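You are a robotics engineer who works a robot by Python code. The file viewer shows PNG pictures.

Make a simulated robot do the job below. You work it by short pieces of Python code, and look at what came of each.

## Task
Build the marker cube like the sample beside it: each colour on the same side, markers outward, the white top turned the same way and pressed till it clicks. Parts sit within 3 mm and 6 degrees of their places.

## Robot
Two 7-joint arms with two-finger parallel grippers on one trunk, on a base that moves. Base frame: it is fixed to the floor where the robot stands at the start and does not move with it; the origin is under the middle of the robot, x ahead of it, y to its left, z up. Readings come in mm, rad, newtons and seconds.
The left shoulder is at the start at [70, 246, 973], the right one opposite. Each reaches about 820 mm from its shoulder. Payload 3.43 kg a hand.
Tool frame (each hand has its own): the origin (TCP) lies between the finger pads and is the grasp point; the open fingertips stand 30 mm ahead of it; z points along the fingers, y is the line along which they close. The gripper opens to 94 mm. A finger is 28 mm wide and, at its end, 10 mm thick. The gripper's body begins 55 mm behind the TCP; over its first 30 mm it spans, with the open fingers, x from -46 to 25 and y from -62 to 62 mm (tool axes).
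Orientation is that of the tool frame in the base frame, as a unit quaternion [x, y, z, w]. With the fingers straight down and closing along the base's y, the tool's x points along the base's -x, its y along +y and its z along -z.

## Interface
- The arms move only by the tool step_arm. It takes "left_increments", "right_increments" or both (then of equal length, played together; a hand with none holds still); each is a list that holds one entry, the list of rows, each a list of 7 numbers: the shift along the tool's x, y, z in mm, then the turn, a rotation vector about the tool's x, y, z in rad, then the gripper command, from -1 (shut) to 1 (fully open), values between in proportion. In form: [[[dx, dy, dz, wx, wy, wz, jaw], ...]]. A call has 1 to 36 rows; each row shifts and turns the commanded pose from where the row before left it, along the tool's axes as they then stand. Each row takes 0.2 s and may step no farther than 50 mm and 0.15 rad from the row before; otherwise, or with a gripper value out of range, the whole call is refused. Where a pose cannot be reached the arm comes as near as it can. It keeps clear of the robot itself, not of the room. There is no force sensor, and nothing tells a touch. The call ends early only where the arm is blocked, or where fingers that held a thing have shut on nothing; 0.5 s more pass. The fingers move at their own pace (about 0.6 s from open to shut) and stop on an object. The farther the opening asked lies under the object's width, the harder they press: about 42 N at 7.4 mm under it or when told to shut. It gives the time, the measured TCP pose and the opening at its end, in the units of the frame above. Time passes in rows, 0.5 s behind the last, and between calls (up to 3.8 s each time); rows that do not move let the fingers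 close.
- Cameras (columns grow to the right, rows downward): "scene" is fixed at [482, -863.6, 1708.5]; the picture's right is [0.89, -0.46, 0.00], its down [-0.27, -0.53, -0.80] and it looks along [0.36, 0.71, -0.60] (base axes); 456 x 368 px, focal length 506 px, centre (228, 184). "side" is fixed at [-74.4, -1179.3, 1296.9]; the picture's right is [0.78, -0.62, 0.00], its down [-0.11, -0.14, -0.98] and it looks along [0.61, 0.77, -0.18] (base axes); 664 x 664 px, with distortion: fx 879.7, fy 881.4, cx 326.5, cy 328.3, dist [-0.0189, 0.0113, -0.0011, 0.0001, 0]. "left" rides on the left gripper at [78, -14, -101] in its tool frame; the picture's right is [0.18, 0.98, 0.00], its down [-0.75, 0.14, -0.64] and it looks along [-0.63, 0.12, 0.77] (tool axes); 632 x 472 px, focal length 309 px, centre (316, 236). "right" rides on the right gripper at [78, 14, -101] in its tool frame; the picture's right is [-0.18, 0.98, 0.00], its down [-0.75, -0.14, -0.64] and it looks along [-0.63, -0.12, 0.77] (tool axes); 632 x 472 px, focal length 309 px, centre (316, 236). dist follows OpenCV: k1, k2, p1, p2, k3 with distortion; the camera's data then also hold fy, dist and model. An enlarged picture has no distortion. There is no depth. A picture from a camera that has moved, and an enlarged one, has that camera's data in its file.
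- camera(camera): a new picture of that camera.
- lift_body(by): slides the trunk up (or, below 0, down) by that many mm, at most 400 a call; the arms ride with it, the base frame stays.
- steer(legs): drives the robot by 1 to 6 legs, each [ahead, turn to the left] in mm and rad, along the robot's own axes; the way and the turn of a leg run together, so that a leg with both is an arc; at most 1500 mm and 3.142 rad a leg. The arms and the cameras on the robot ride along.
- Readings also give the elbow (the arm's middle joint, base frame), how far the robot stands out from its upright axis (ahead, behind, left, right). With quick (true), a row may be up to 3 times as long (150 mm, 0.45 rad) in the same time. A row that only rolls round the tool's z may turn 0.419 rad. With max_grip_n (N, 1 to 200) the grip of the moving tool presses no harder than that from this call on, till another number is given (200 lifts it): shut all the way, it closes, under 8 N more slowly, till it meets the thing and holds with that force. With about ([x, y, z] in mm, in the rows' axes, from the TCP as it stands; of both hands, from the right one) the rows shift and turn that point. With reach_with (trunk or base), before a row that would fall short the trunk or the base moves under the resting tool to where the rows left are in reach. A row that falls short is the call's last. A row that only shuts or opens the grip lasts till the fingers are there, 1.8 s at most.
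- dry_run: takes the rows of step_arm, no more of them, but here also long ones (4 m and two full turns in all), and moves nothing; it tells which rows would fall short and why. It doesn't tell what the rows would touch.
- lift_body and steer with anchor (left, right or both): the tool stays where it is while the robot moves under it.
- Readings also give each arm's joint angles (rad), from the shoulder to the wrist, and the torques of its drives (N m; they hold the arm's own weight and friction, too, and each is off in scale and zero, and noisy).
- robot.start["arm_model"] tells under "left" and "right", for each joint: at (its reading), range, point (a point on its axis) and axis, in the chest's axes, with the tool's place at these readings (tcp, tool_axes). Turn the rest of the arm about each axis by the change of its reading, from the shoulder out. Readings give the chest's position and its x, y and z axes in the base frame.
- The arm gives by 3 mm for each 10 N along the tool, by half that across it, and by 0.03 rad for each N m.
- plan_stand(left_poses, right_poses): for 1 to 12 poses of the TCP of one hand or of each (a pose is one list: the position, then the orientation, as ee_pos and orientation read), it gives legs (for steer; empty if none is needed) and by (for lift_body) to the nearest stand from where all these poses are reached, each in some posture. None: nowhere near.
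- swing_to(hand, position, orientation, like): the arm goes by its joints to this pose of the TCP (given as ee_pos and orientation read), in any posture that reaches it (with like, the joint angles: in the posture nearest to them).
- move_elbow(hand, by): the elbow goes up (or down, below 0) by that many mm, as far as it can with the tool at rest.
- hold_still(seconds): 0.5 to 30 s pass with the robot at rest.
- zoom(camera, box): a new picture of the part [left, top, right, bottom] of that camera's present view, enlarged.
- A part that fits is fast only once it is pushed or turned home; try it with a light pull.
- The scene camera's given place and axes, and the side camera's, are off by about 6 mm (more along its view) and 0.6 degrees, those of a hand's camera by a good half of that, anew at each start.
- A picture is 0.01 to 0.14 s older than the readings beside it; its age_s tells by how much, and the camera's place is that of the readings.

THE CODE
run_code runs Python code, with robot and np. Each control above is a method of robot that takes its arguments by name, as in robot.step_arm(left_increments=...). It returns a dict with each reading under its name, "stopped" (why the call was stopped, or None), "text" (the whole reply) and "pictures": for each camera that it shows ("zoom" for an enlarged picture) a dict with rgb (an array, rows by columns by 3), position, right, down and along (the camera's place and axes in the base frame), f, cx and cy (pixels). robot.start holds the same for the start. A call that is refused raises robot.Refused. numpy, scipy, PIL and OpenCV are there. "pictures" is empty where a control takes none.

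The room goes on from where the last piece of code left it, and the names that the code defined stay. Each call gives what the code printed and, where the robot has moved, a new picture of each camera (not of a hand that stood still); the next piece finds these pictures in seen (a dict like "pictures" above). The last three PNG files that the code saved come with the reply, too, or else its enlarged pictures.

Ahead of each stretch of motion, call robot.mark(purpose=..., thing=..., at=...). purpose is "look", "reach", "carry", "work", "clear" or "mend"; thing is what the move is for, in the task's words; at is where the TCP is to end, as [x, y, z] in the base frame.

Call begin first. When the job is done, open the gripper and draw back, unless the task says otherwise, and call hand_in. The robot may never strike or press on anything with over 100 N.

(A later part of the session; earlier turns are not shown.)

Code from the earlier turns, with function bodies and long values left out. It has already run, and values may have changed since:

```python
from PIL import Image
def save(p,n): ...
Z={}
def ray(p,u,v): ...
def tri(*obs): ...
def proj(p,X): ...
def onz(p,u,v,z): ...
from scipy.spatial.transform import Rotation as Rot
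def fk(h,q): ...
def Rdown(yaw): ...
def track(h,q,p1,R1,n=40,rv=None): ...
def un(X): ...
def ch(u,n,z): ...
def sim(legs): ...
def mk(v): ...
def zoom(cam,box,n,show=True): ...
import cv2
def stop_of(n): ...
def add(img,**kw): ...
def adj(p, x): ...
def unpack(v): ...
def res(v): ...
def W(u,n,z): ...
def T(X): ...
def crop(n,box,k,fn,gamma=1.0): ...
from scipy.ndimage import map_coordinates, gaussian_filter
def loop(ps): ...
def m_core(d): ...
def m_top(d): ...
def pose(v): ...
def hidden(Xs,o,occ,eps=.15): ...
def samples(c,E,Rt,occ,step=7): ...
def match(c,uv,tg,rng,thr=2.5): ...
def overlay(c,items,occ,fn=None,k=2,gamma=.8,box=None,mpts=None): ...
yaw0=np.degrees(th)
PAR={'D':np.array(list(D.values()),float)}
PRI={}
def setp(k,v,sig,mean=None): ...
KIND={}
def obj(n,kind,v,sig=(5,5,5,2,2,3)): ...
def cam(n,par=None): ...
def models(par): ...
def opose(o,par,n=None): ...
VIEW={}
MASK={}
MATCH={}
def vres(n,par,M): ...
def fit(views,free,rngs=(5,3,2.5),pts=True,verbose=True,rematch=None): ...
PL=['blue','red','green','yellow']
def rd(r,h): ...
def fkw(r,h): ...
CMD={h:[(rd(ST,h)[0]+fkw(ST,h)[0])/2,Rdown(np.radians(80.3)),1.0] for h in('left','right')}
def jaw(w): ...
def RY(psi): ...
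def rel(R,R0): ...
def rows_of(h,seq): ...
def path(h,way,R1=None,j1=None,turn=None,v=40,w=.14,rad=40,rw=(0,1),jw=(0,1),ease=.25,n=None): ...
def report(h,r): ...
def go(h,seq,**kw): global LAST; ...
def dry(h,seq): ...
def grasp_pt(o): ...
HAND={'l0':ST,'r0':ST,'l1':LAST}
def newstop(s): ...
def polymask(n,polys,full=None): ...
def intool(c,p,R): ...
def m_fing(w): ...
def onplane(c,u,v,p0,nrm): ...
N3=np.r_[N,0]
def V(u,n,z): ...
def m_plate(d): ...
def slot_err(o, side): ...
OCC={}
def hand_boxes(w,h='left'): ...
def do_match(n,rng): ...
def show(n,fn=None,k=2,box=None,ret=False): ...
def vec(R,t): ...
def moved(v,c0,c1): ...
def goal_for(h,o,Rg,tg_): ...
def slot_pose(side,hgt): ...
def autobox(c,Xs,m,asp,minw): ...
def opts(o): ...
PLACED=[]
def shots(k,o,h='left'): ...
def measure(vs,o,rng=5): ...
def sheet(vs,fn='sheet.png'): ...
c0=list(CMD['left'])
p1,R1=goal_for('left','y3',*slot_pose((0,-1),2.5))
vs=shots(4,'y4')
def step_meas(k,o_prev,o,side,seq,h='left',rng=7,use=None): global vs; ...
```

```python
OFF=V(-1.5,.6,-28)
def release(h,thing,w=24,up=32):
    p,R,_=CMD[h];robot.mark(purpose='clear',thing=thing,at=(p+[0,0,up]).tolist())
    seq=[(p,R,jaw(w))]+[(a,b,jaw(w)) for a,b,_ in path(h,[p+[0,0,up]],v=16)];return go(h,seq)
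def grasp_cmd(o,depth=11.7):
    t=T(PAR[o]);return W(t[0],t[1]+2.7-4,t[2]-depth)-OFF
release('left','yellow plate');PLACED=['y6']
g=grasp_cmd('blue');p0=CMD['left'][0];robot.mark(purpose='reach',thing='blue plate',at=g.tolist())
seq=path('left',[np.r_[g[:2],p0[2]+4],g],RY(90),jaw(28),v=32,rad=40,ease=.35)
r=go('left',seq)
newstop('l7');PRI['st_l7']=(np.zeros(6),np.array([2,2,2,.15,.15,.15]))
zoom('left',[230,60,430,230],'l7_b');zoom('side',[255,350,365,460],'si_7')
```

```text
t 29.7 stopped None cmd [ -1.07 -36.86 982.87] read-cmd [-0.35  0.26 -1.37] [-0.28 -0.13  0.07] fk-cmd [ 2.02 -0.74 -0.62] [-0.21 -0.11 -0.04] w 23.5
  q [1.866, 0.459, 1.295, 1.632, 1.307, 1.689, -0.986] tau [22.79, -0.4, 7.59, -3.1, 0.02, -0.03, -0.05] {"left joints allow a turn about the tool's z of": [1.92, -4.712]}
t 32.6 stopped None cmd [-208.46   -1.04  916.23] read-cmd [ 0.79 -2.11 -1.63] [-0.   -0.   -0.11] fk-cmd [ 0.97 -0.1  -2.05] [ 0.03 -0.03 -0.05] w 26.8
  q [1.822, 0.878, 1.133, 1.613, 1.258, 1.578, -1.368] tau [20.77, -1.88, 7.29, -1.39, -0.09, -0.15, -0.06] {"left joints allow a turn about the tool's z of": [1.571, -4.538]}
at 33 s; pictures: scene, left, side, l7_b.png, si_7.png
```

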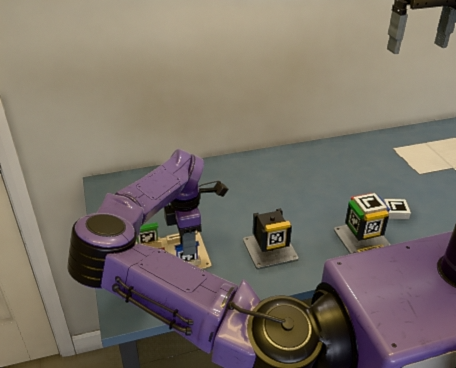

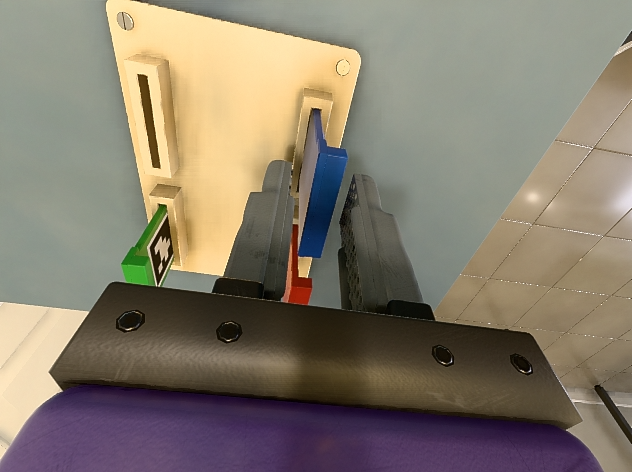

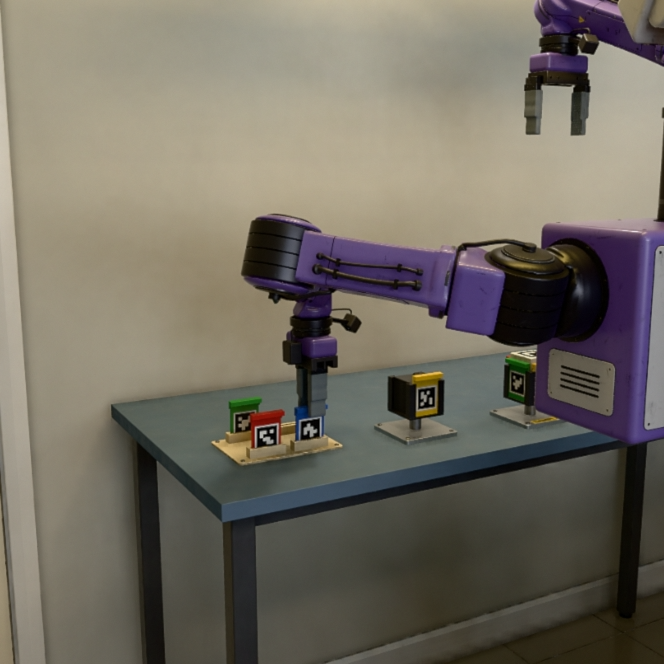

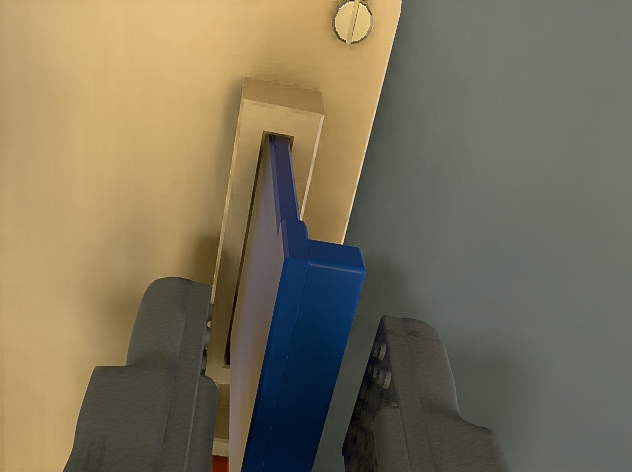

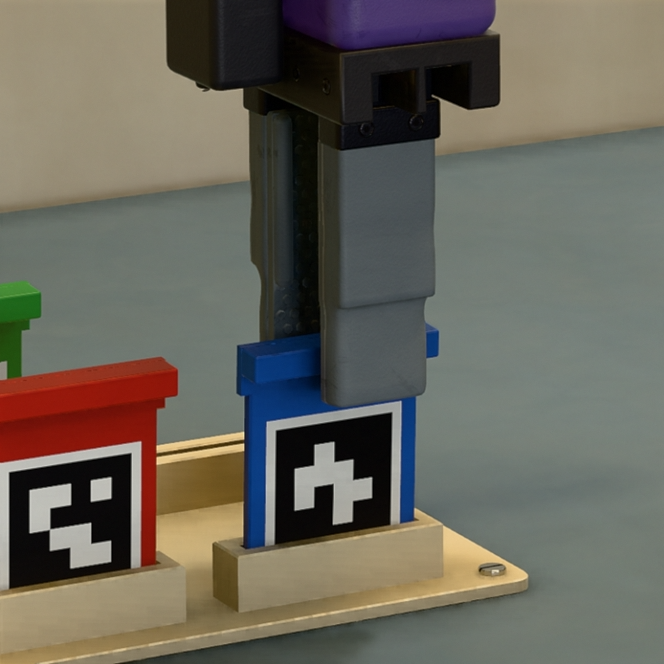

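```python
def Rc_(c):return np.stack([c['right'],c['down'],c['along']],1)
c=cam('l1_rack');TIP=Rc_(c).T@(W(-209.6,89.6,928.0)-c['position'])
def tip(n):c=cam(n);return T(c['position']+Rc_(c)@TIP)
zoom('left',[95,0,455,270],'l7_r',False)
def f2z(n,u,v):p=Z[n];return tuple((np.array([u,v])-[316,236])*p['f']/309.3+[p['cx'],p['cy']])
add('l7_r',rack_RR=f2z('l7_r',125,20.8));add('l7_b',rack_FR=(353,22))
for n in['l7_r','l7_b']:
    VIEW[n]=['blue','green'];OCC[n]=[((CMD['left'][1],CMD['left'][0]),hand_boxes(27)[[0,3,4,5,6]])]
fit(['l7_r','l7_b'],['st_l7'],rngs=(10,6,3,2.5));print(tip('l2_rack'),tip('l6_c'),tip('l7_r'),T(PAR['blue']))
cs=cam('si_7')
for uv,n in[((341,404),-23),((421,395),-23)]:print(T(onplane(cs,*uv,W(0,n,0),N3)))
show('l7_r')
```

```text
l7_r:164/0.24 l7_b:114/0.26
st_l7 [-1.44 -0.88 -0.47 -0.03 -0.1   0.03] +- [0.17 0.22 0.23 0.09 0.06 0.05]
[-211.84   88.4   887.21] [ -2.95 -36.47 923.11] [-208.14   -1.98  886.46] [-209.96    0.86  899.93]
[-219.59  -23.    887.59]
[-194.97  -23.    886.61]
at 33 s; pictures: o_l7_r.png
```

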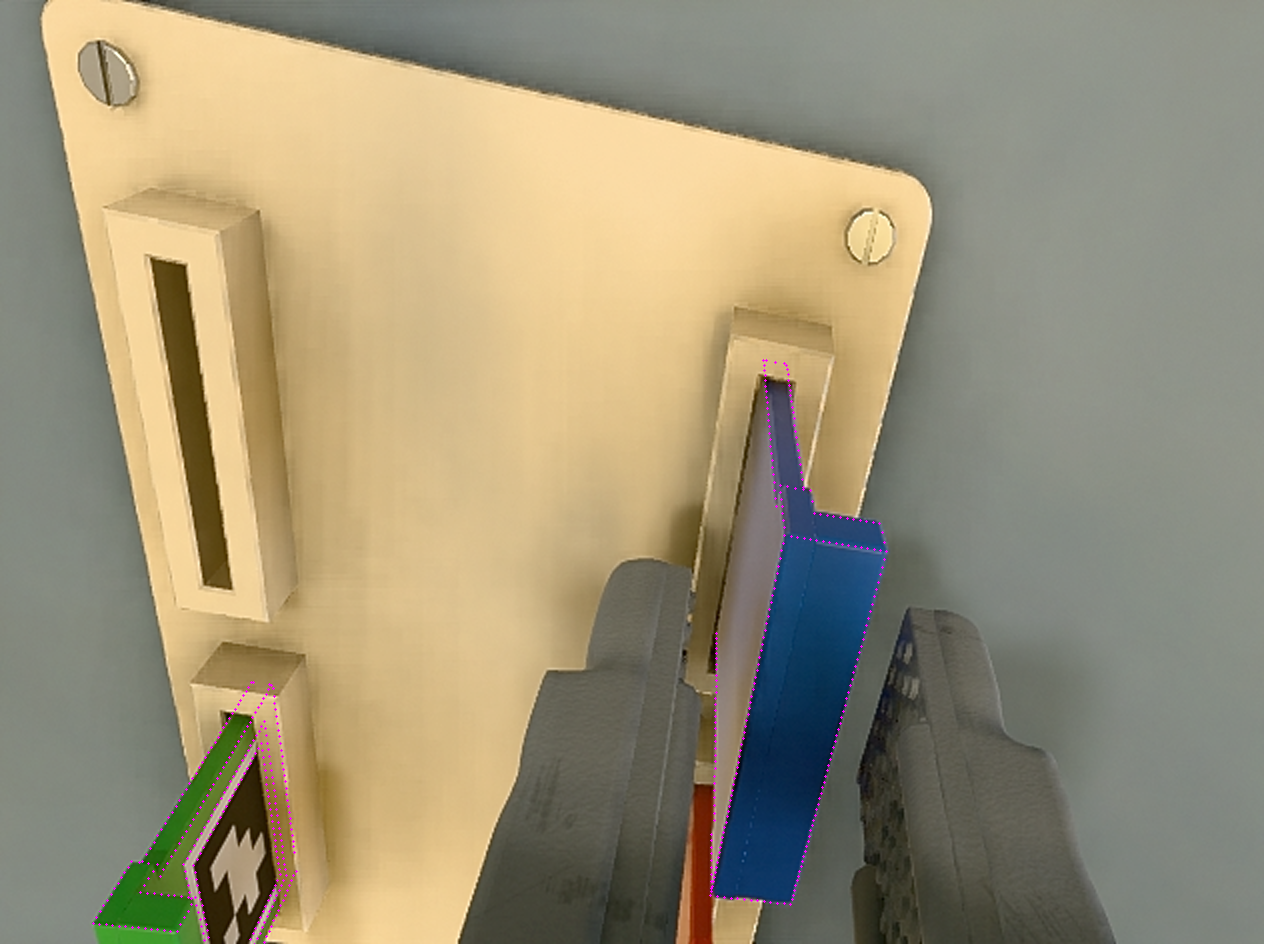

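```python
p,R,_=CMD['left'];p=p+V(-1,1.2,1.4)
go('left',[(p,R,jaw(18)),(p,R,-1.)])
assert 8<LAST['left_gripper_width']<13
OFF=V(-.5,0,-28.5)
def carry(name,side,psi,turn,depth=12,hgt=8):
    p0=CMD['left'][0];Rs,ts=slot_pose(side,hgt);tg=ts+Rs@[0,4,-depth]-OFF
    robot.mark(purpose='carry',thing=name+' plate',at=(tg-[0,0,58.7+hgt]).tolist())
    seq=path('left',[np.r_[p0[:2],tg[2]+36],tg+[0,0,36],tg],RY(psi),turn=turn,v=34,rad=60,rw=(.2,.93));dry('left',seq)
    go('left',seq);return vec(Rs,ts)
v=carry('blue',(1,0),180,90)
obj('b8','plate',v,(3,3,3,.7,.7,.7));vs=shots(8,'b8');sheet(vs)
```

```text
t 33.3 stopped None cmd [-209.46    0.16  917.63] read-cmd [ 0.73 -0.86 -1.73] [-0.11 -0.01 -0.11] fk-cmd [ 0.56 -0.03 -2.18] [-0.03 -0.13 -0.16] w 10.6
  q [1.824, 0.878, 1.133, 1.606, 1.262, 1.581, -1.379] tau [22.03, -1.84, 7.49, -2.28, -0.28, -0.09, -0.02] {"left joints allow a turn about the tool's z of": [1.571, -4.538]}
19 every row is in reach
t 37.6 stopped None cmd [  35.67   -0.99 1019.18] read-cmd [ 0.16  0.36 -0.98] [-0.01  0.16 -0.06] fk-cmd [ 0.55 -0.11 -0.38] [-0.11  0.12 -0.13] w 10.5
  q [1.843, 0.284, 1.391, 1.351, 1.258, 1.859, 0.435] tau [23.57, 0.74, 7.21, -3.32, -0.05, -0.13, -0.06] {"left joints allow a turn about the tool's z of": [3.316, -3.316]}
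at 38 s; pictures: scene, left, side, sheet.png
```

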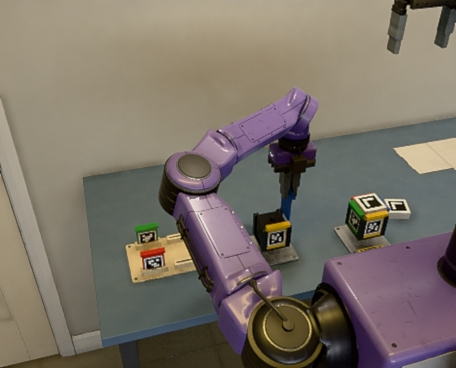

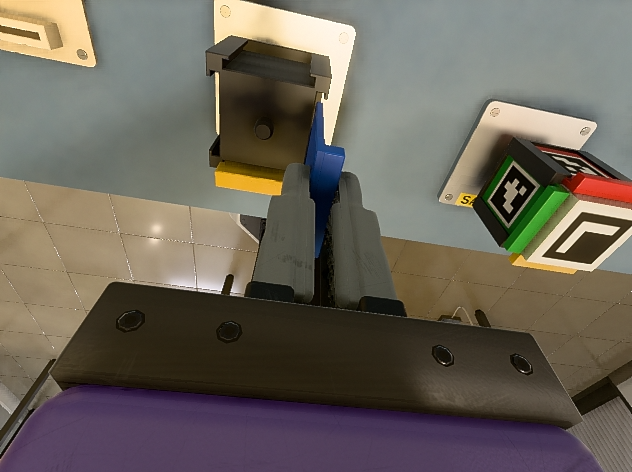

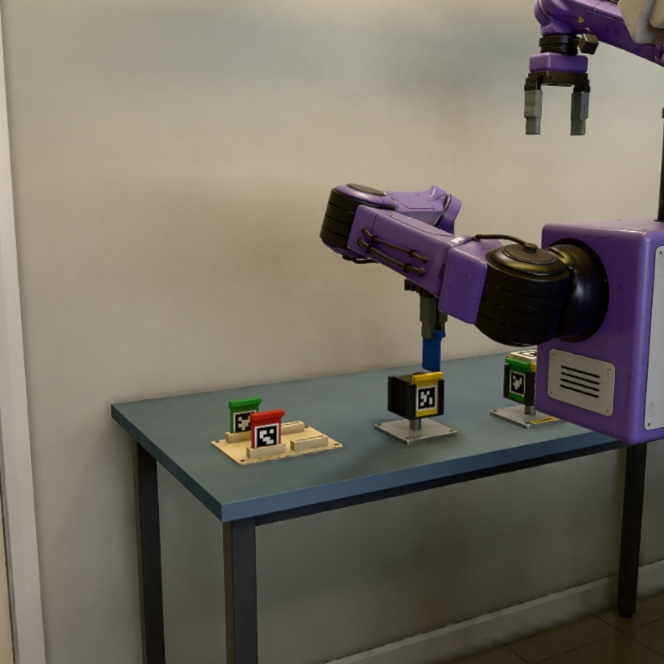

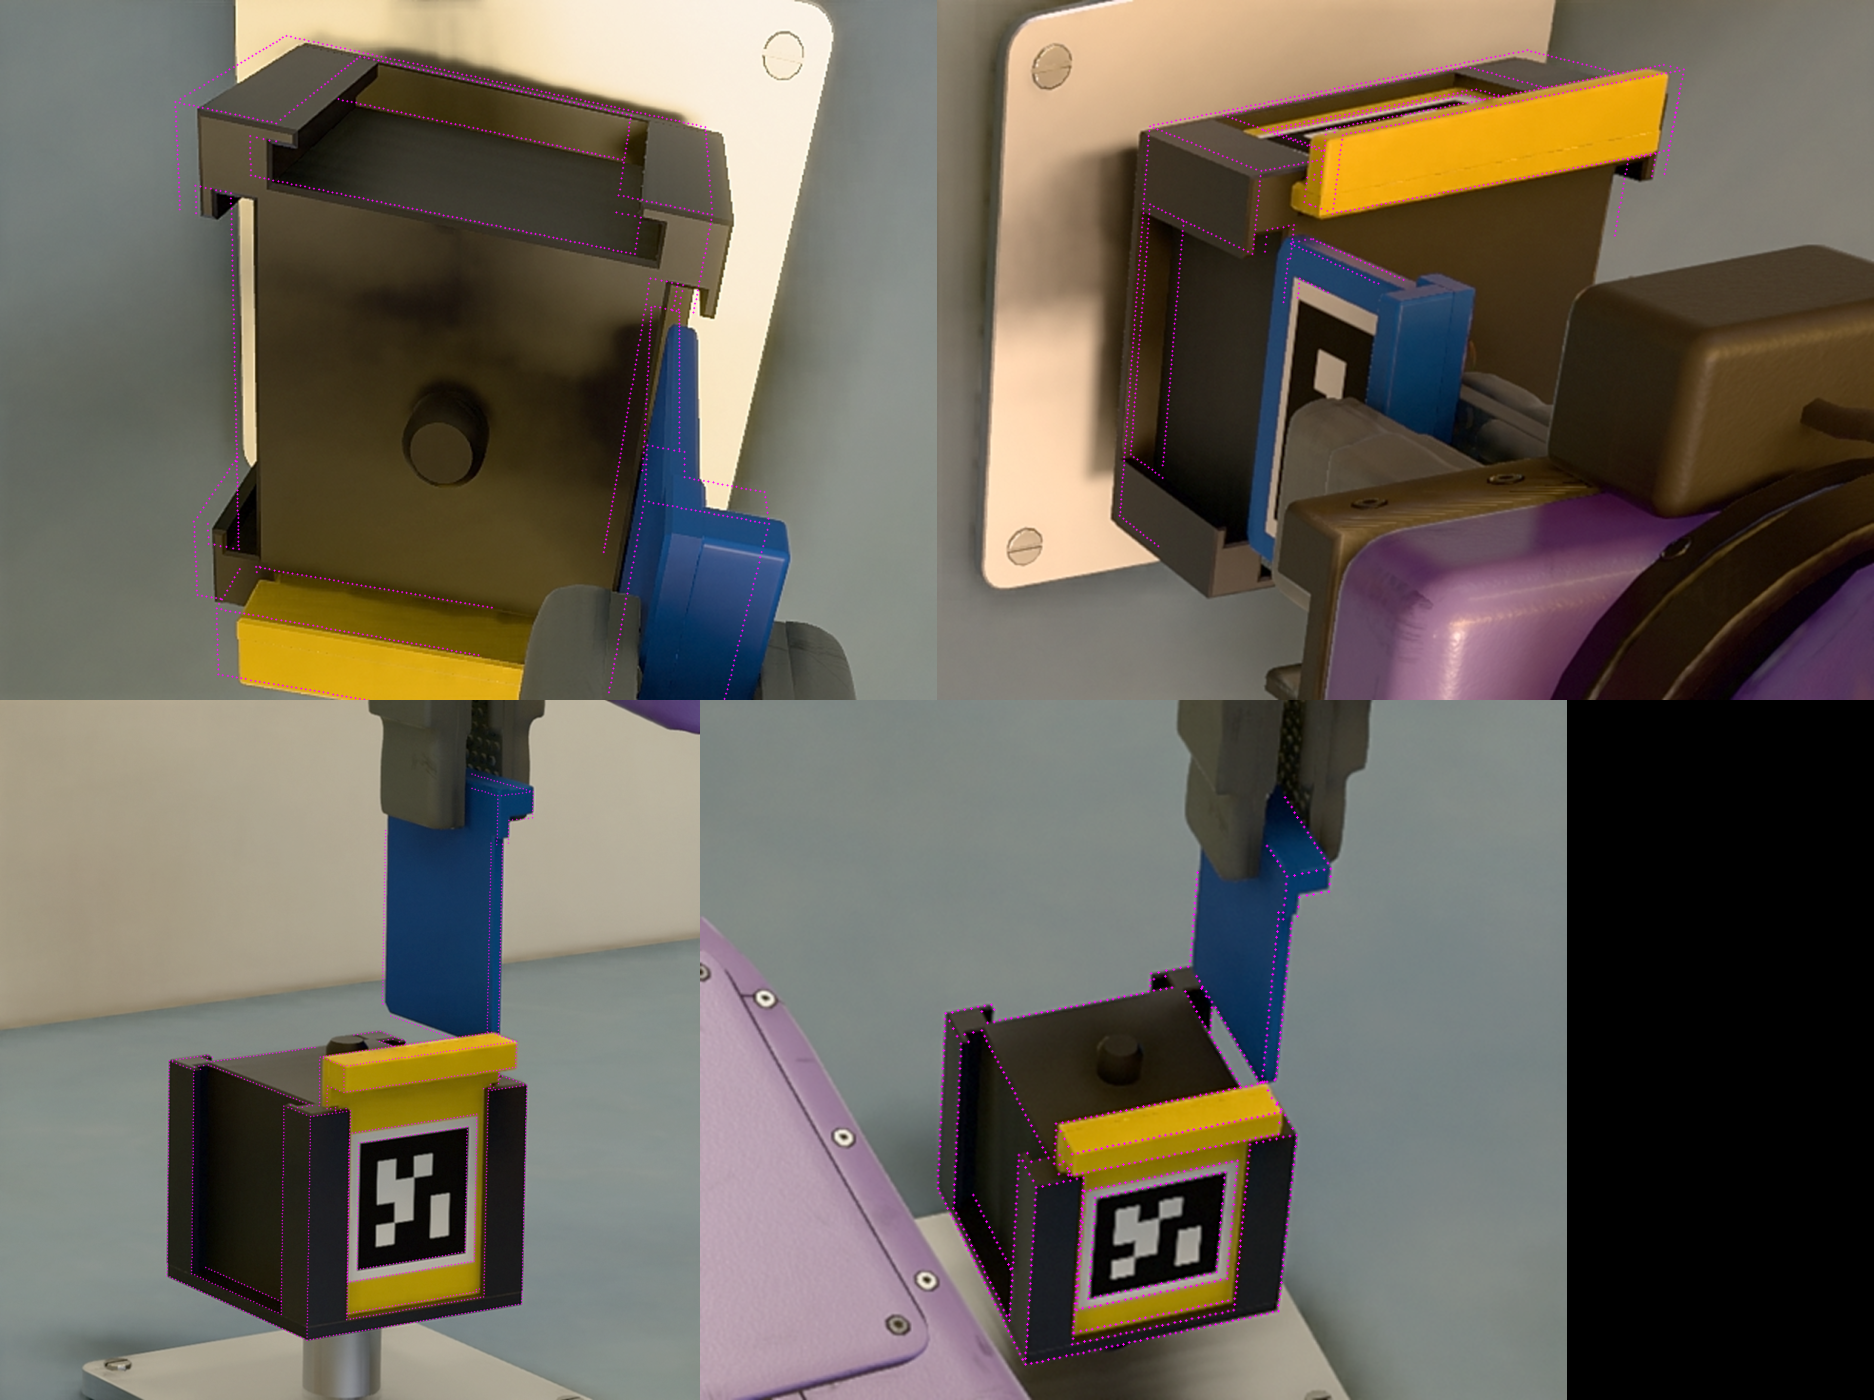

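```python
def coarse(n,objs,R_=26):
    c=cam(n);M=models(PAR);occ=[(opose(o,PAR,n),M[KIND[o]][1]) for o in VIEW[n]]+OCC.get(n,[])
    Sx=[samples(c,M[KIND[o]][0],opose(o,PAR,n),occ) for o in objs];uv=np.vstack([s[2] for s in Sx]);tg=np.vstack([s[3] for s in Sx])
    im=gaussian_filter(255*(np.array(c['rgb'],float)/255)**.7,(1.2,1.2,0));gy,gx=np.gradient(im,axis=(0,1));H,Wd=im.shape[:2];best=(-1,0,0)
    for dx in range(-R_,R_+1):
        for dy in range(-R_,R_+1):
            x=np.clip((uv[:,0]+dx).astype(int),0,Wd-1);y=np.clip((uv[:,1]+dy).astype(int),0,H-1)
            s=np.sqrt(np.linalg.norm(-gx[y,x]*tg[:,1:2]+gy[y,x]*tg[:,0:1],axis=1)).sum()
            if s>best[0]:best=(s,dx,dy)
    z=(PAR[objs[0]][:3]-c['position'])@c['along'];k='st_'+stop_of(n);PAR[k]=PAR[k]-np.array([best[1],best[2],0,0,0,0])*z/c['f']
def measure(vs,o,rng=6):
    for n in vs:
        if 'st_'+stop_of(n) in PAR:
            keep=VIEW[n];M=models(PAR);OCC[n].append((pose(PAR[o]),M[KIND[o]][1]+np.array([[-1.5],[1.5]])));VIEW[n]=[q for q in keep if q!=o]
            coarse(n,VIEW[n]);fit([n],['st_'+stop_of(n)],rngs=(8,5,3),verbose=False);VIEW[n]=keep;OCC[n].pop()
    fit(vs,[o],rngs=(rng+3,rng,4),verbose=False)
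    fit(vs,sorted({'st_'+stop_of(n) for n in vs if 'st_'+stop_of(n) in PAR})+[o]+PLACED[-1:],rngs=(3,2.5))
measure(vs,'b8');slot_err('b8',(1,0));sheet(vs)
```

```text
l8_c:412/0.25 r8_c:419/0.31 si_8:675/0.25 sc_8:360/0.25
st_l8 [-2.49 -0.69  0.23  0.08 -0.13 -0.03] +- [0.27 0.16 0.18 0.04 0.07 0.06]
st_r8 [1.12 0.31 0.19 0.11 0.07 0.01] +- [0.83 0.56 0.62 0.05 0.06 0.07]
b8 [  30.47   -2.43 1004.2 ] [  0.19  -0.24 -90.47] +- [0.11 0.09 0.15 0.11 0.12 0.11]
y6 [ -0.27 -32.75 935.72] [ -0.23   0.04 179.93] +- [0.07 0.06 0.04 0.08 0.1  0.11]
bottom err [-0.46 -1.74  9.51] top err [-0.7  -1.43 82.71] rot err [-0.24 -0.19 -0.48]
at 38 s; pictures: sheet.png
```

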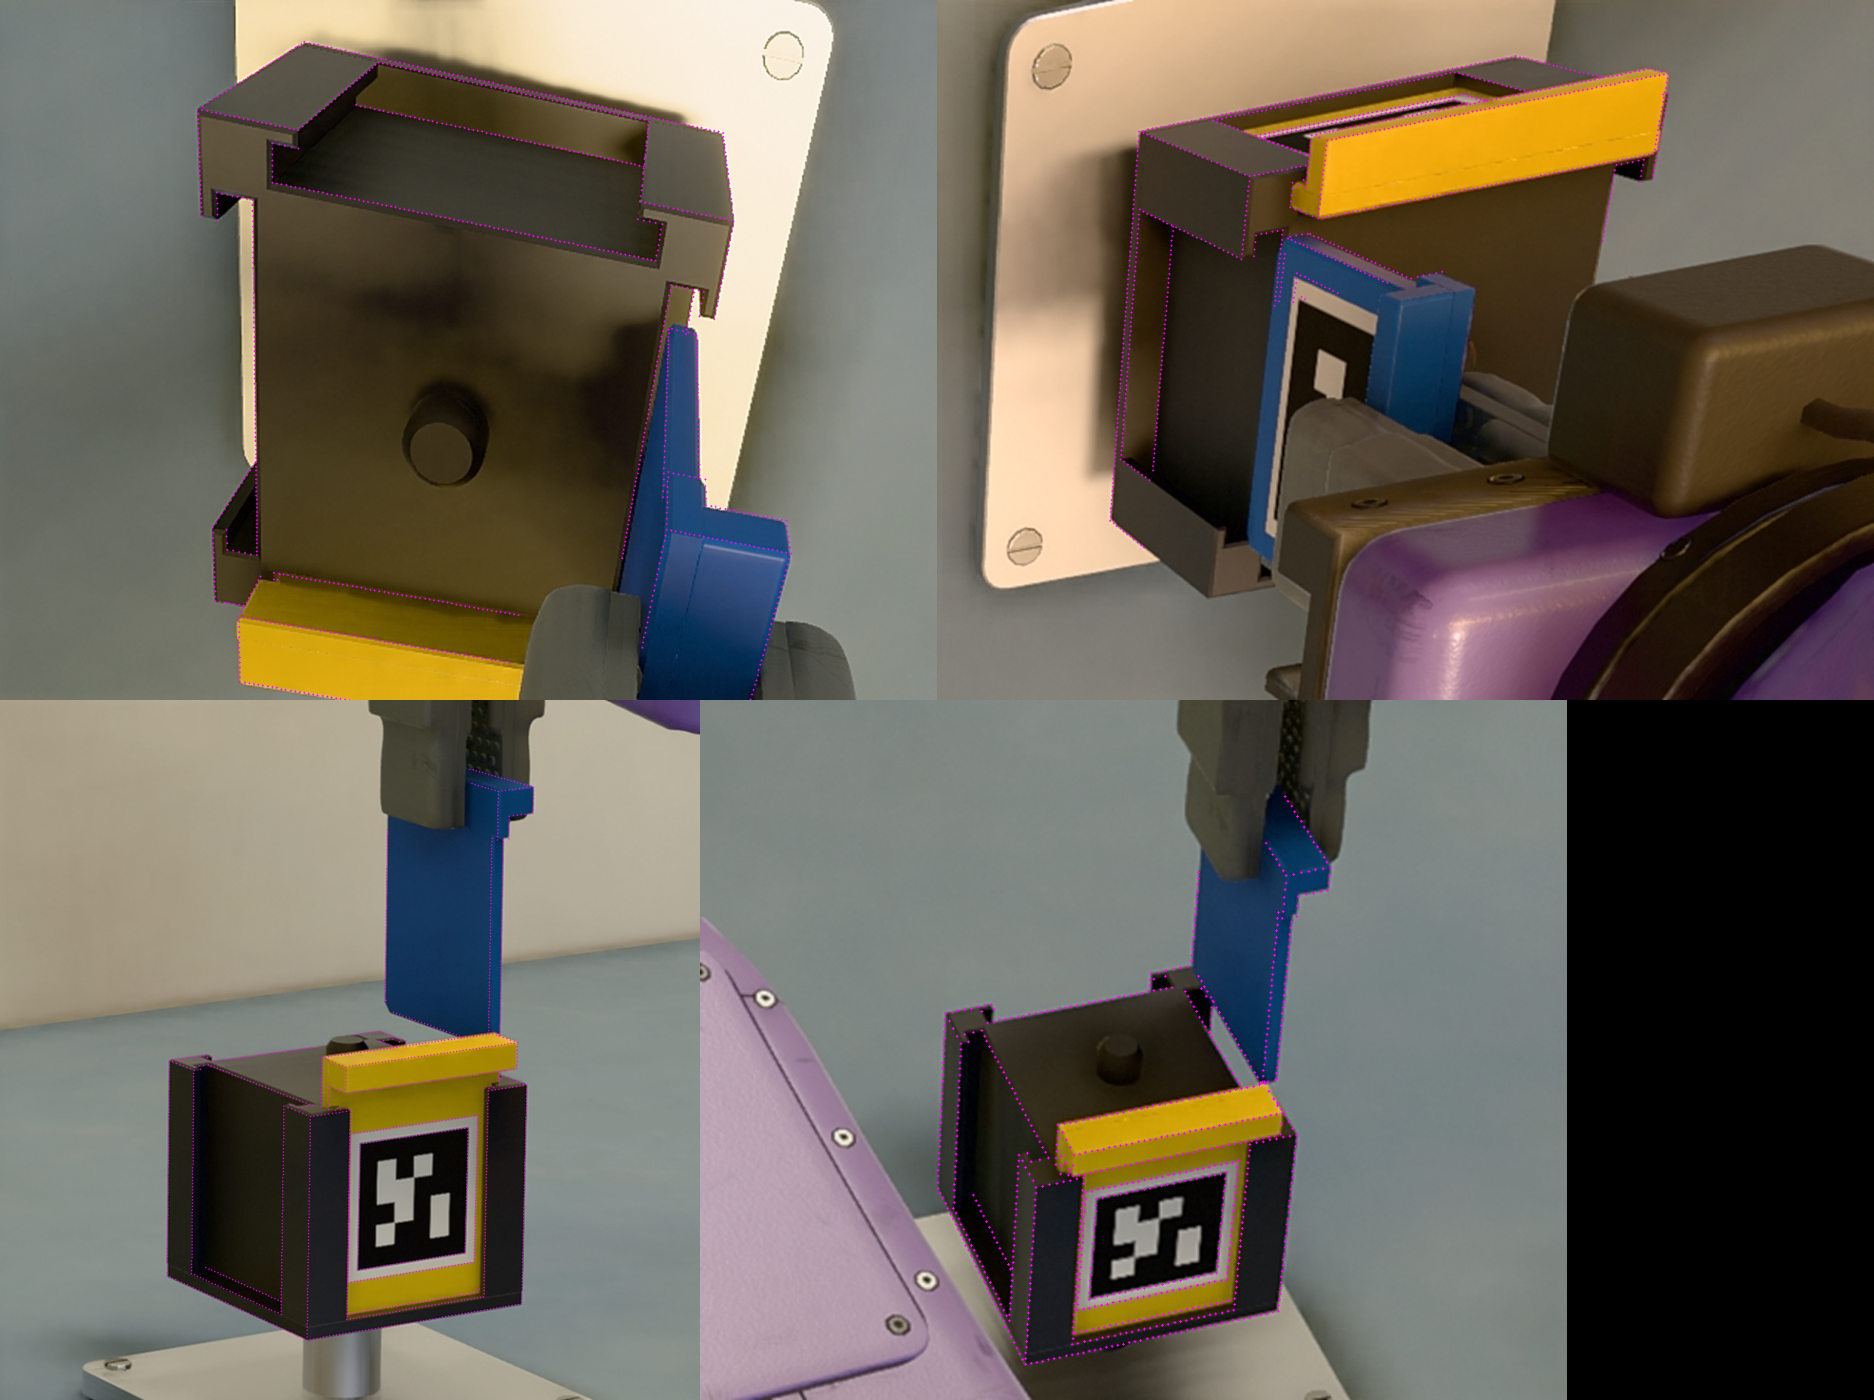

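```python
def half(R1,f=.7,h='left'):
    R0=CMD[h][1];return Rot.from_rotvec(Rot.from_matrix(R1@R0.T).as_rotvec()*f).as_matrix()@R0
def corr(o,side,hgt,f=.7):
    R,t=pose(PAR[o]);Rs,ts=slot_pose(side,hgt);Rg=Rot.from_rotvec(Rot.from_matrix(Rs@R.T).as_rotvec()*f).as_matrix()@R
    return goal_for('left',o,Rg,ts-[0,0,73.2]+Rg@[0,0,73.2])
p1,R1=corr('b8',(1,0),2.2)
e=step_meas(9,'b8','b9',(1,0),path('left',[p1],R1,n=2))
```

```text
t 38.4 stopped None cmd [  36.32    0.52 1011.86] read-cmd [ 1.04  0.45 -0.06] [-0.34  0.01  0.01] fk-cmd [ 0.58  0.45 -1.22] [-0.37 -0.    0.07] w 10.5
  q [1.827, 0.278, 1.388, 1.342, 1.253, 1.847, 0.447] tau [23.7, 0.48, 7.21, -2.91, -0.18, -0.16, 0.01] {"left joints allow a turn about the tool's z of": [3.491, -2.618]}
l9_c:426/0.26 r9_c:391/0.28 si_9:663/0.25 sc_9:367/0.25
st_l9 [-0.82  0.01  0.19  0.03 -0.08 -0.08] +- [0.28 0.16 0.18 0.05 0.07 0.06]
st_r9 [ 1.16  0.3   0.39  0.11  0.09 -0.  ] +- [0.84 0.57 0.65 0.06 0.06 0.07]
b9 [ 31.76  -0.94 996.83] [  0.4    0.11 -90.02] +- [0.1  0.09 0.12 0.11 0.13 0.11]
y6 [ -0.25 -32.76 935.71] [ -0.32   0.06 179.96] +- [0.08 0.06 0.04 0.08 0.1  0.11]
bottom err [1.1  0.19 2.14] top err [ 0.6   0.05 75.34] rot err [ 0.11 -0.4  -0.03]
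at 38 s; pictures: scene, left, side, sheet.png
```

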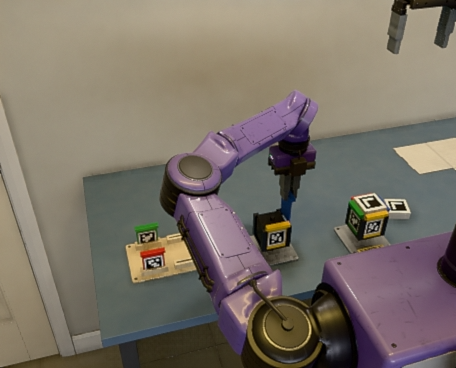

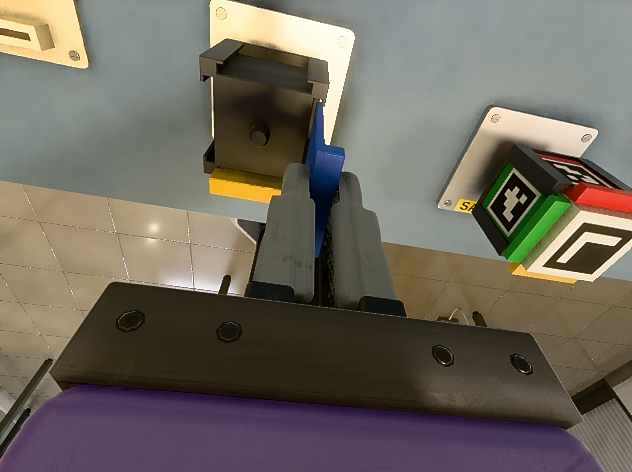

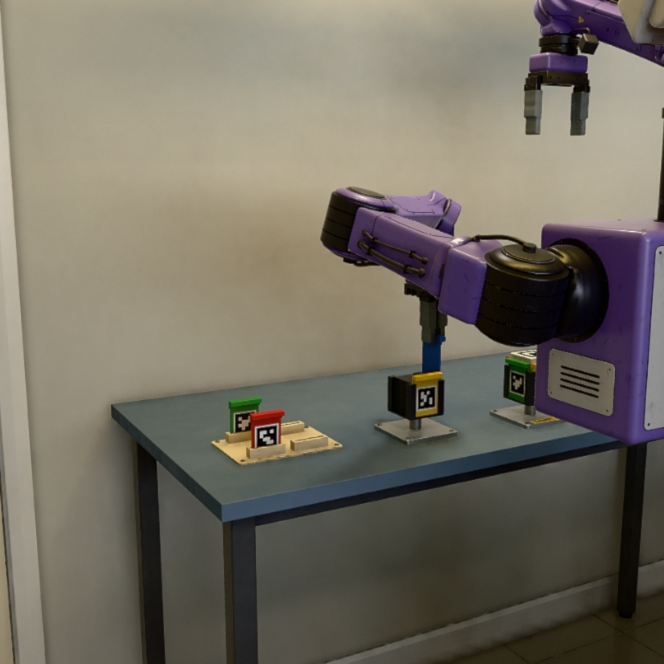

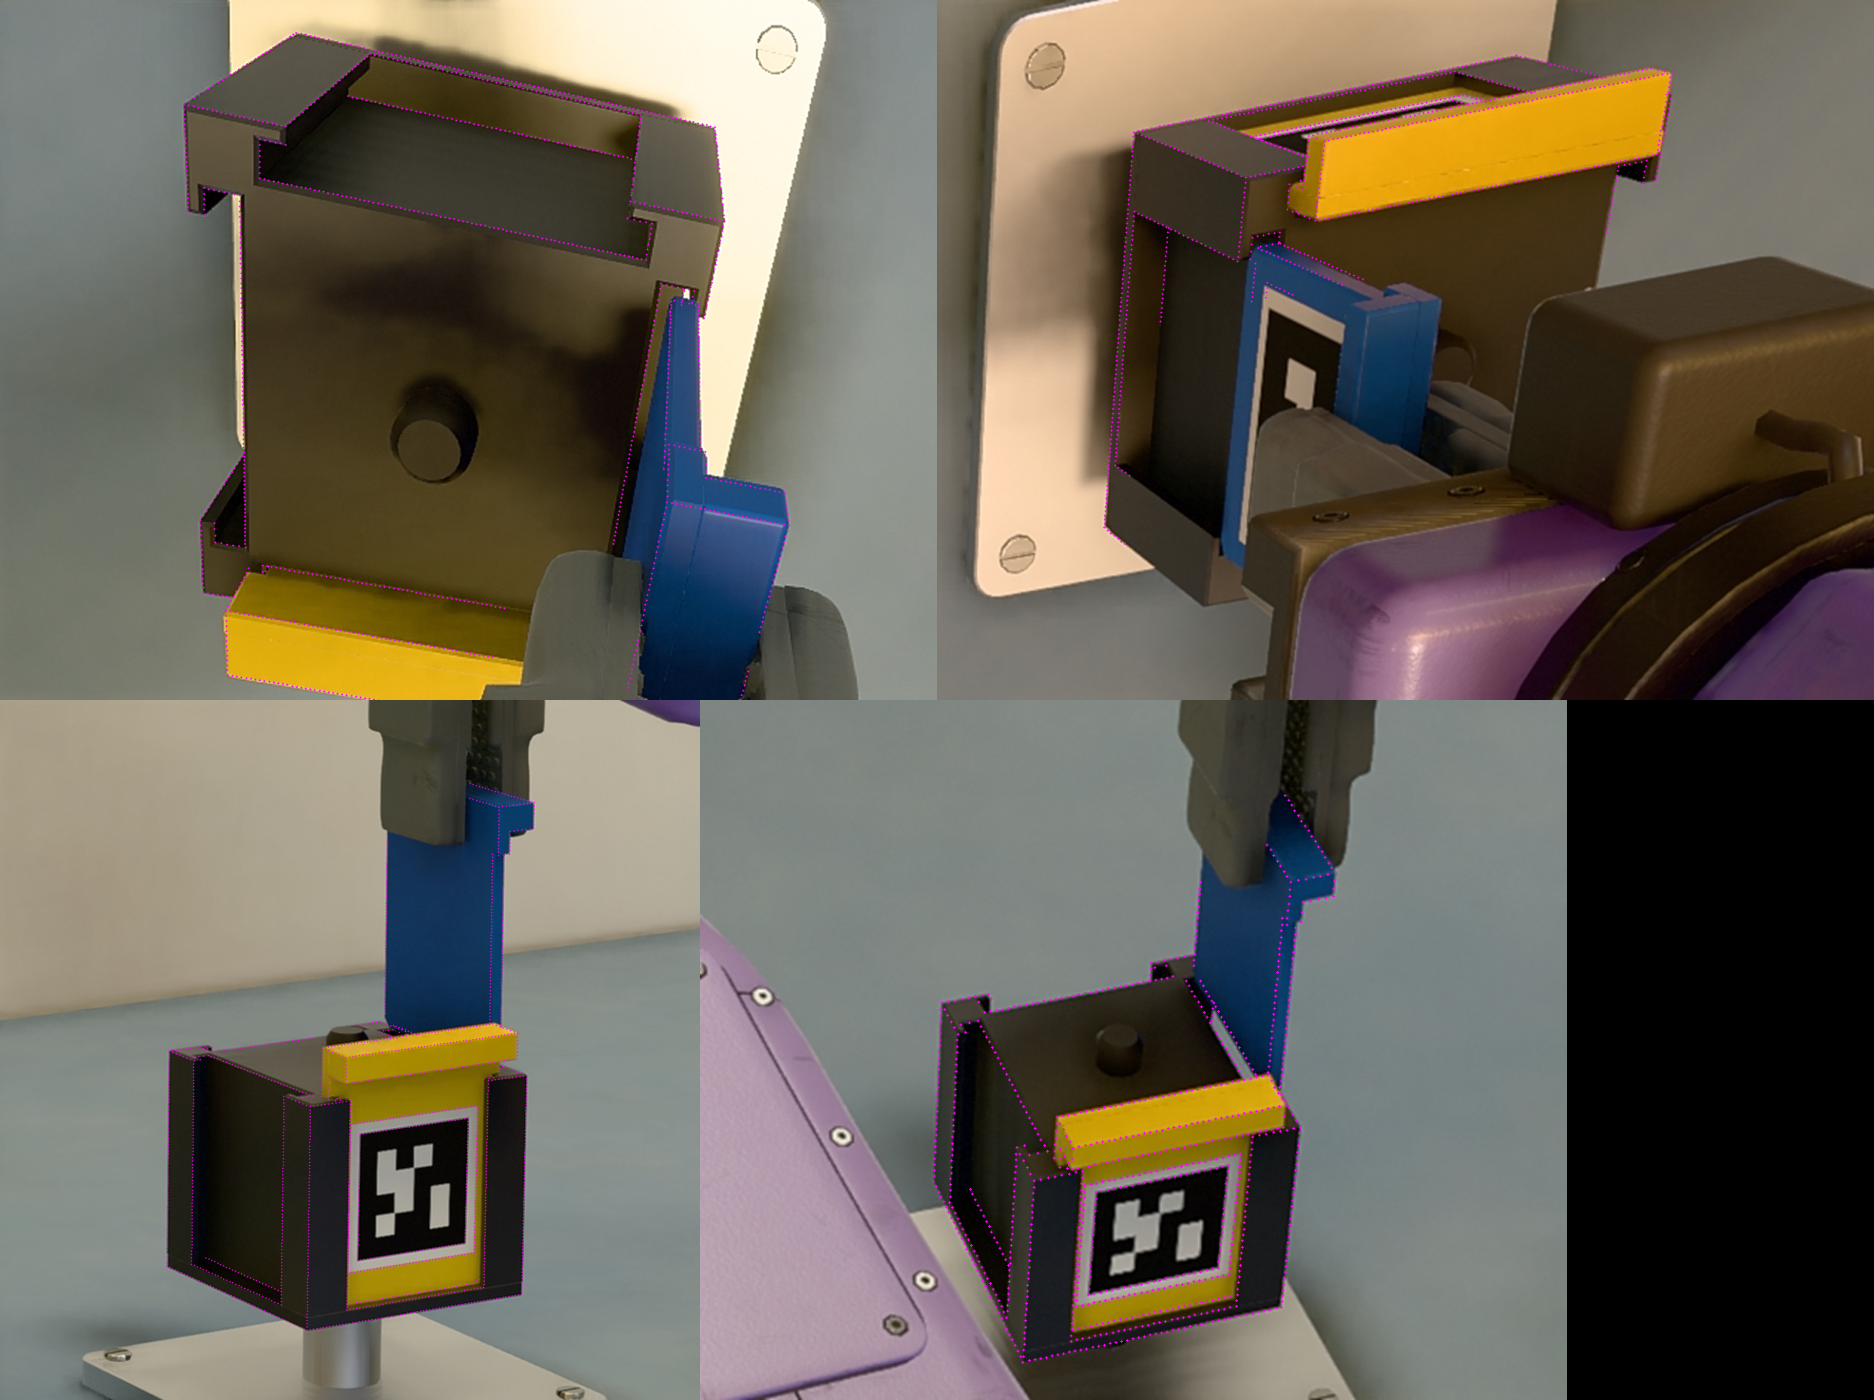

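```python
def enter(du,dn,dz=-8,first=-1.):
    p,R,j=CMD['left'];return [(p+V(du,dn,z),R,j) for z in(first,(first+dz)/2,dz)]
e=step_meas(10,'b9','b10',(1,0),enter(-.8,-.1))
```

```text
t 39.5 stopped None cmd [  35.52    0.42 1003.86] read-cmd [ 0.34 -0.13 -0.66] [-0.42 -0.08  0.01] fk-cmd [ 0.15  0.32 -1.69] [-0.49 -0.04  0.  ] w 10.5
  q [1.812, 0.284, 1.384, 1.349, 1.25, 1.831, 0.454] tau [23.82, 2.0, 7.0, -3.32, -0.81, -0.19, 0.02] {"left joints allow a turn about the tool's z of": [3.491, -2.618]}
l10_c:415/0.25 r10_c:376/0.26 si_10:646/0.25 sc_10:377/0.25
st_l10 [-0.86 -0.2   0.46  0.03 -0.09 -0.03] +- [0.29 0.15 0.18 0.05 0.08 0.06]
st_r10 [1.4  0.23 0.69 0.13 0.08 0.01] +- [0.84 0.58 0.7  0.06 0.06 0.07]
b10 [ 30.14  -0.5  988.6 ] [  0.56  -0.17 -90.01] +- [0.1  0.08 0.12 0.12 0.13 0.12]
y6 [ -0.23 -32.77 935.74] [ -0.33   0.05 179.92] +- [0.07 0.06 0.04 0.08 0.1  0.11]
bottom err [-0.3   0.28 -6.08] top err [-1.02  0.5  67.11] rot err [-0.17 -0.56 -0.03]
at 39 s; pictures: scene, left, side, sheet.png
```

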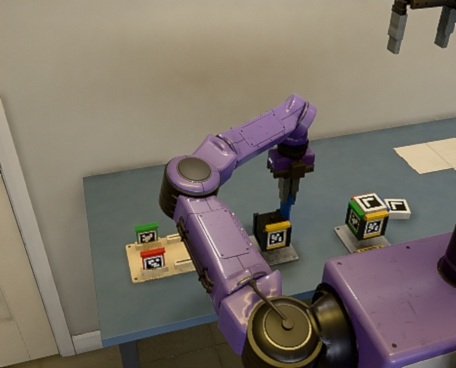

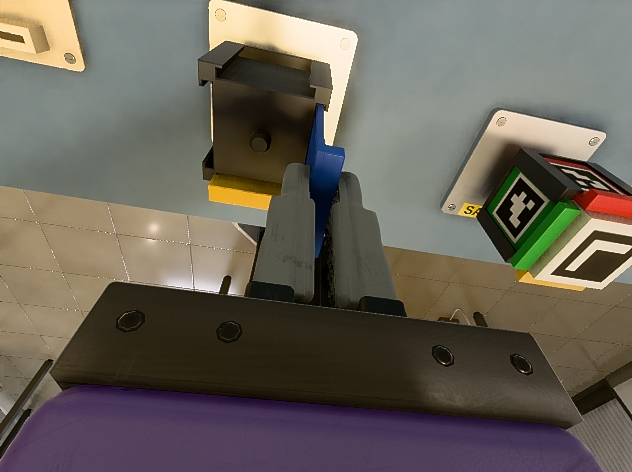

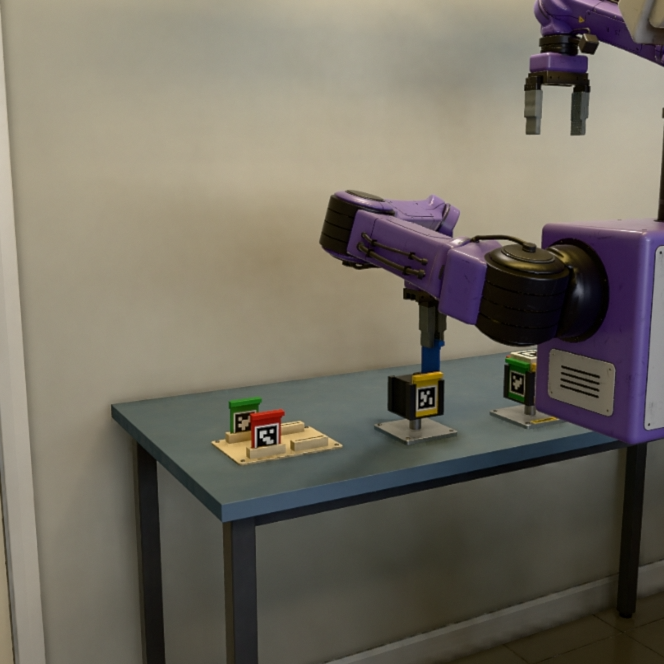

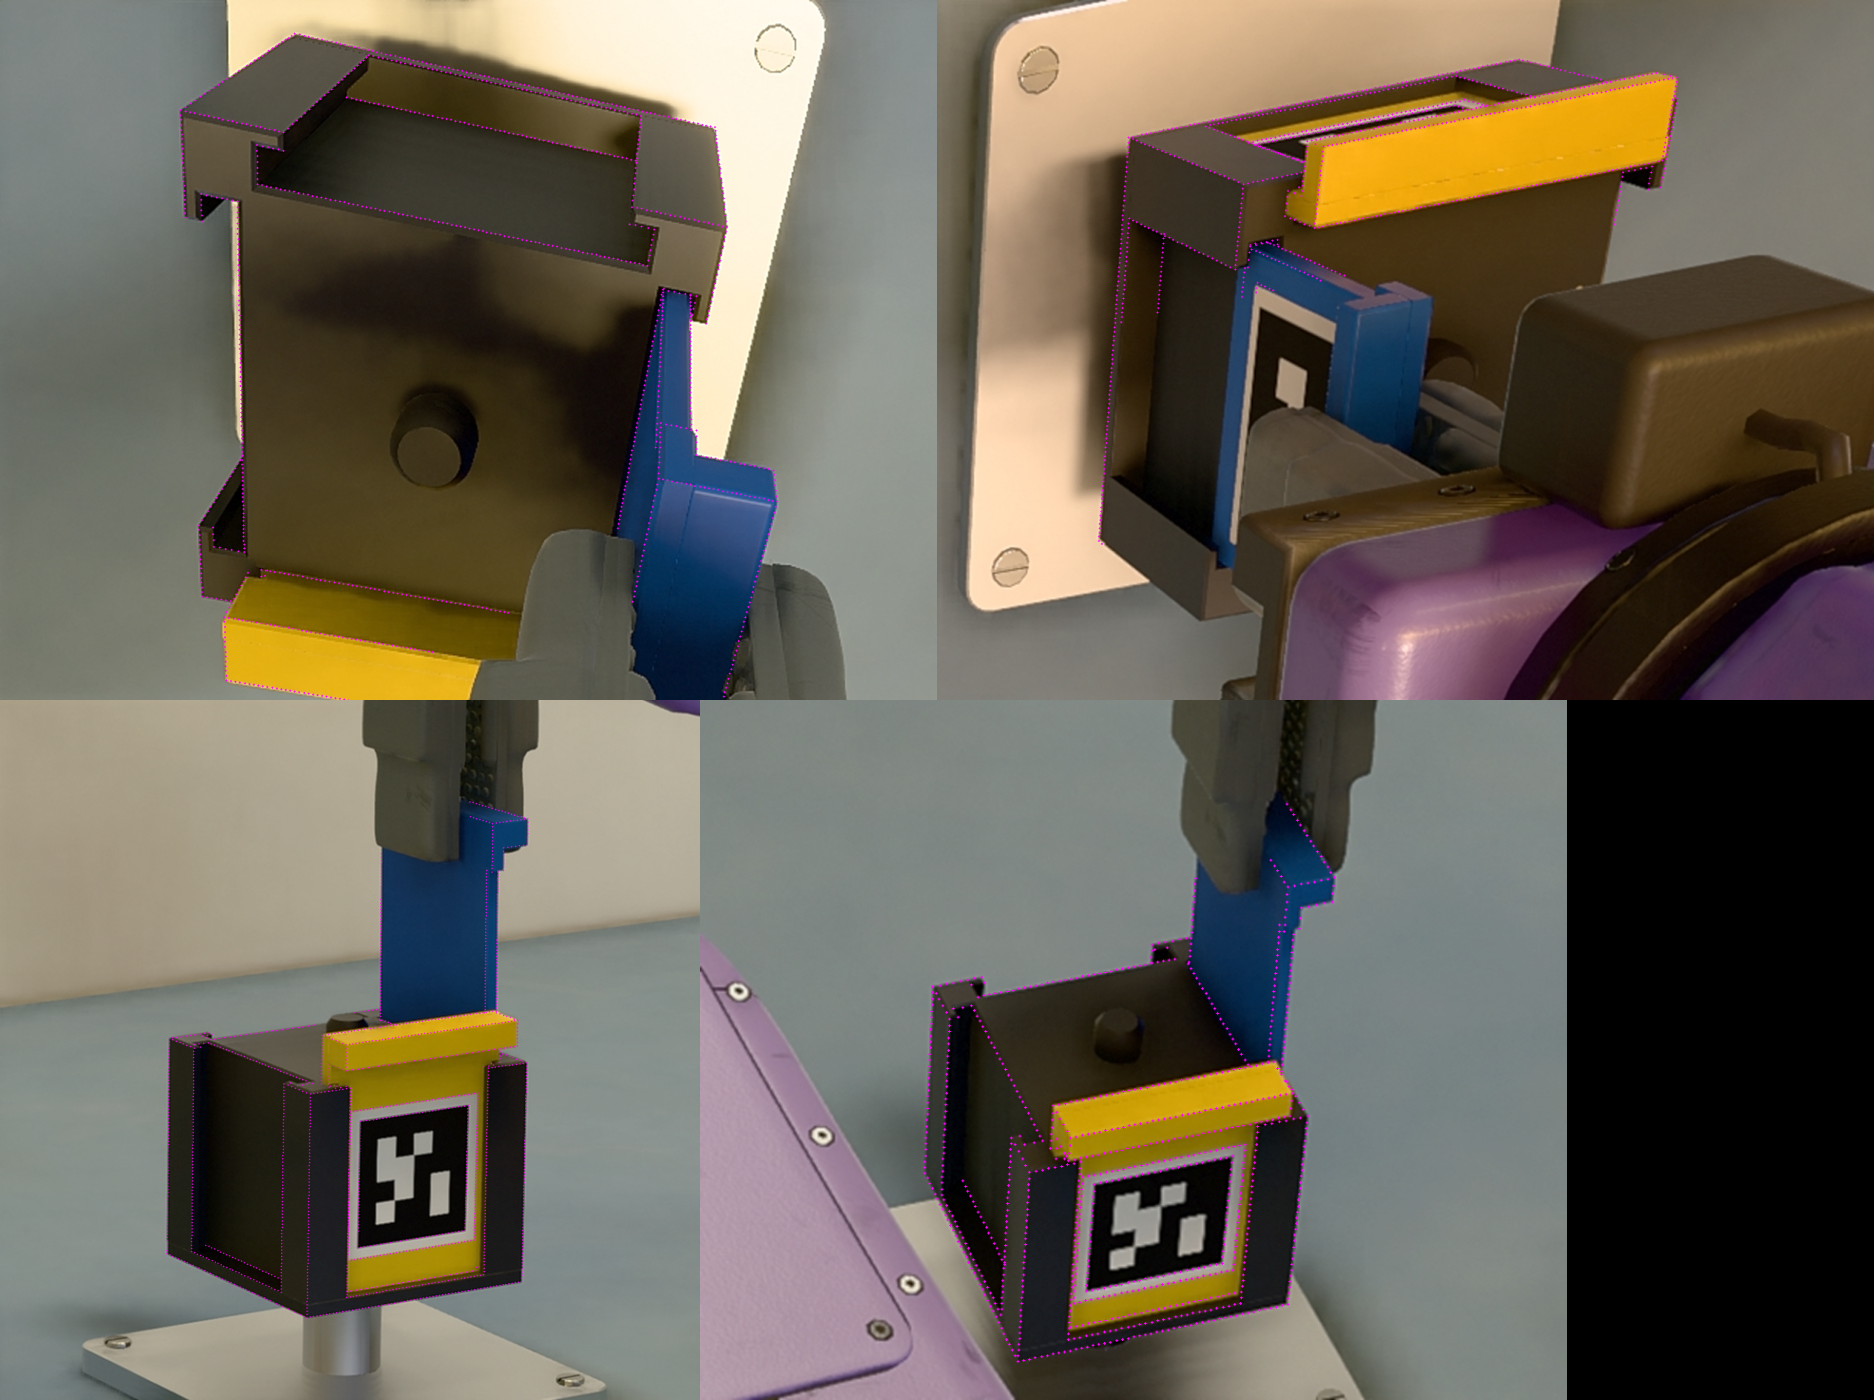

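```python
e=step_meas(11,'b10','b11',(1,0),path('left',[CMD['left'][0]+V(.7,-.3,-53.1)],v=11))
```

```text
t 41.1 stopped None cmd [ 36.22   0.12 950.76] read-cmd [-0.8  -0.22 -0.36] [0.13 0.22 0.17] fk-cmd [ 0.54 -0.05 -0.35] [0.17 0.1  0.06] w 10.5
  q [1.707, 0.288, 1.381, 1.368, 1.185, 1.747, 0.517] tau [22.31, -1.16, 6.61, -1.43, 0.21, -0.19, 0.05] {"left joints allow a turn about the tool's z of": [3.491, -2.618]}
l11_c:391/0.26 r11_c:251/0.25 si_11:580/0.25 sc_11:400/0.25
st_l11 [-2.98 -0.34 -0.25  0.11  0.01 -0.07] +- [0.25 0.13 0.15 0.05 0.09 0.06]
st_r11 [1.36 0.9  1.27 0.1  0.03 0.09] +- [0.96 0.67 0.92 0.06 0.08 0.08]
b11 [ 30.95  -1.2  935.91] [  0.7    0.53 -89.64] +- [0.09 0.15 0.2  0.57 0.47 0.19]
y6 [ -0.22 -32.73 935.77] [ -0.34  -0.02 179.95] +- [0.08 0.06 0.04 0.08 0.1  0.12]
bottom err [  0.67   0.48 -58.77] top err [-0.22 -0.2  14.42] rot err [ 0.53 -0.7   0.34]
at 41 s; pictures: scene, left, side, sheet.png
```

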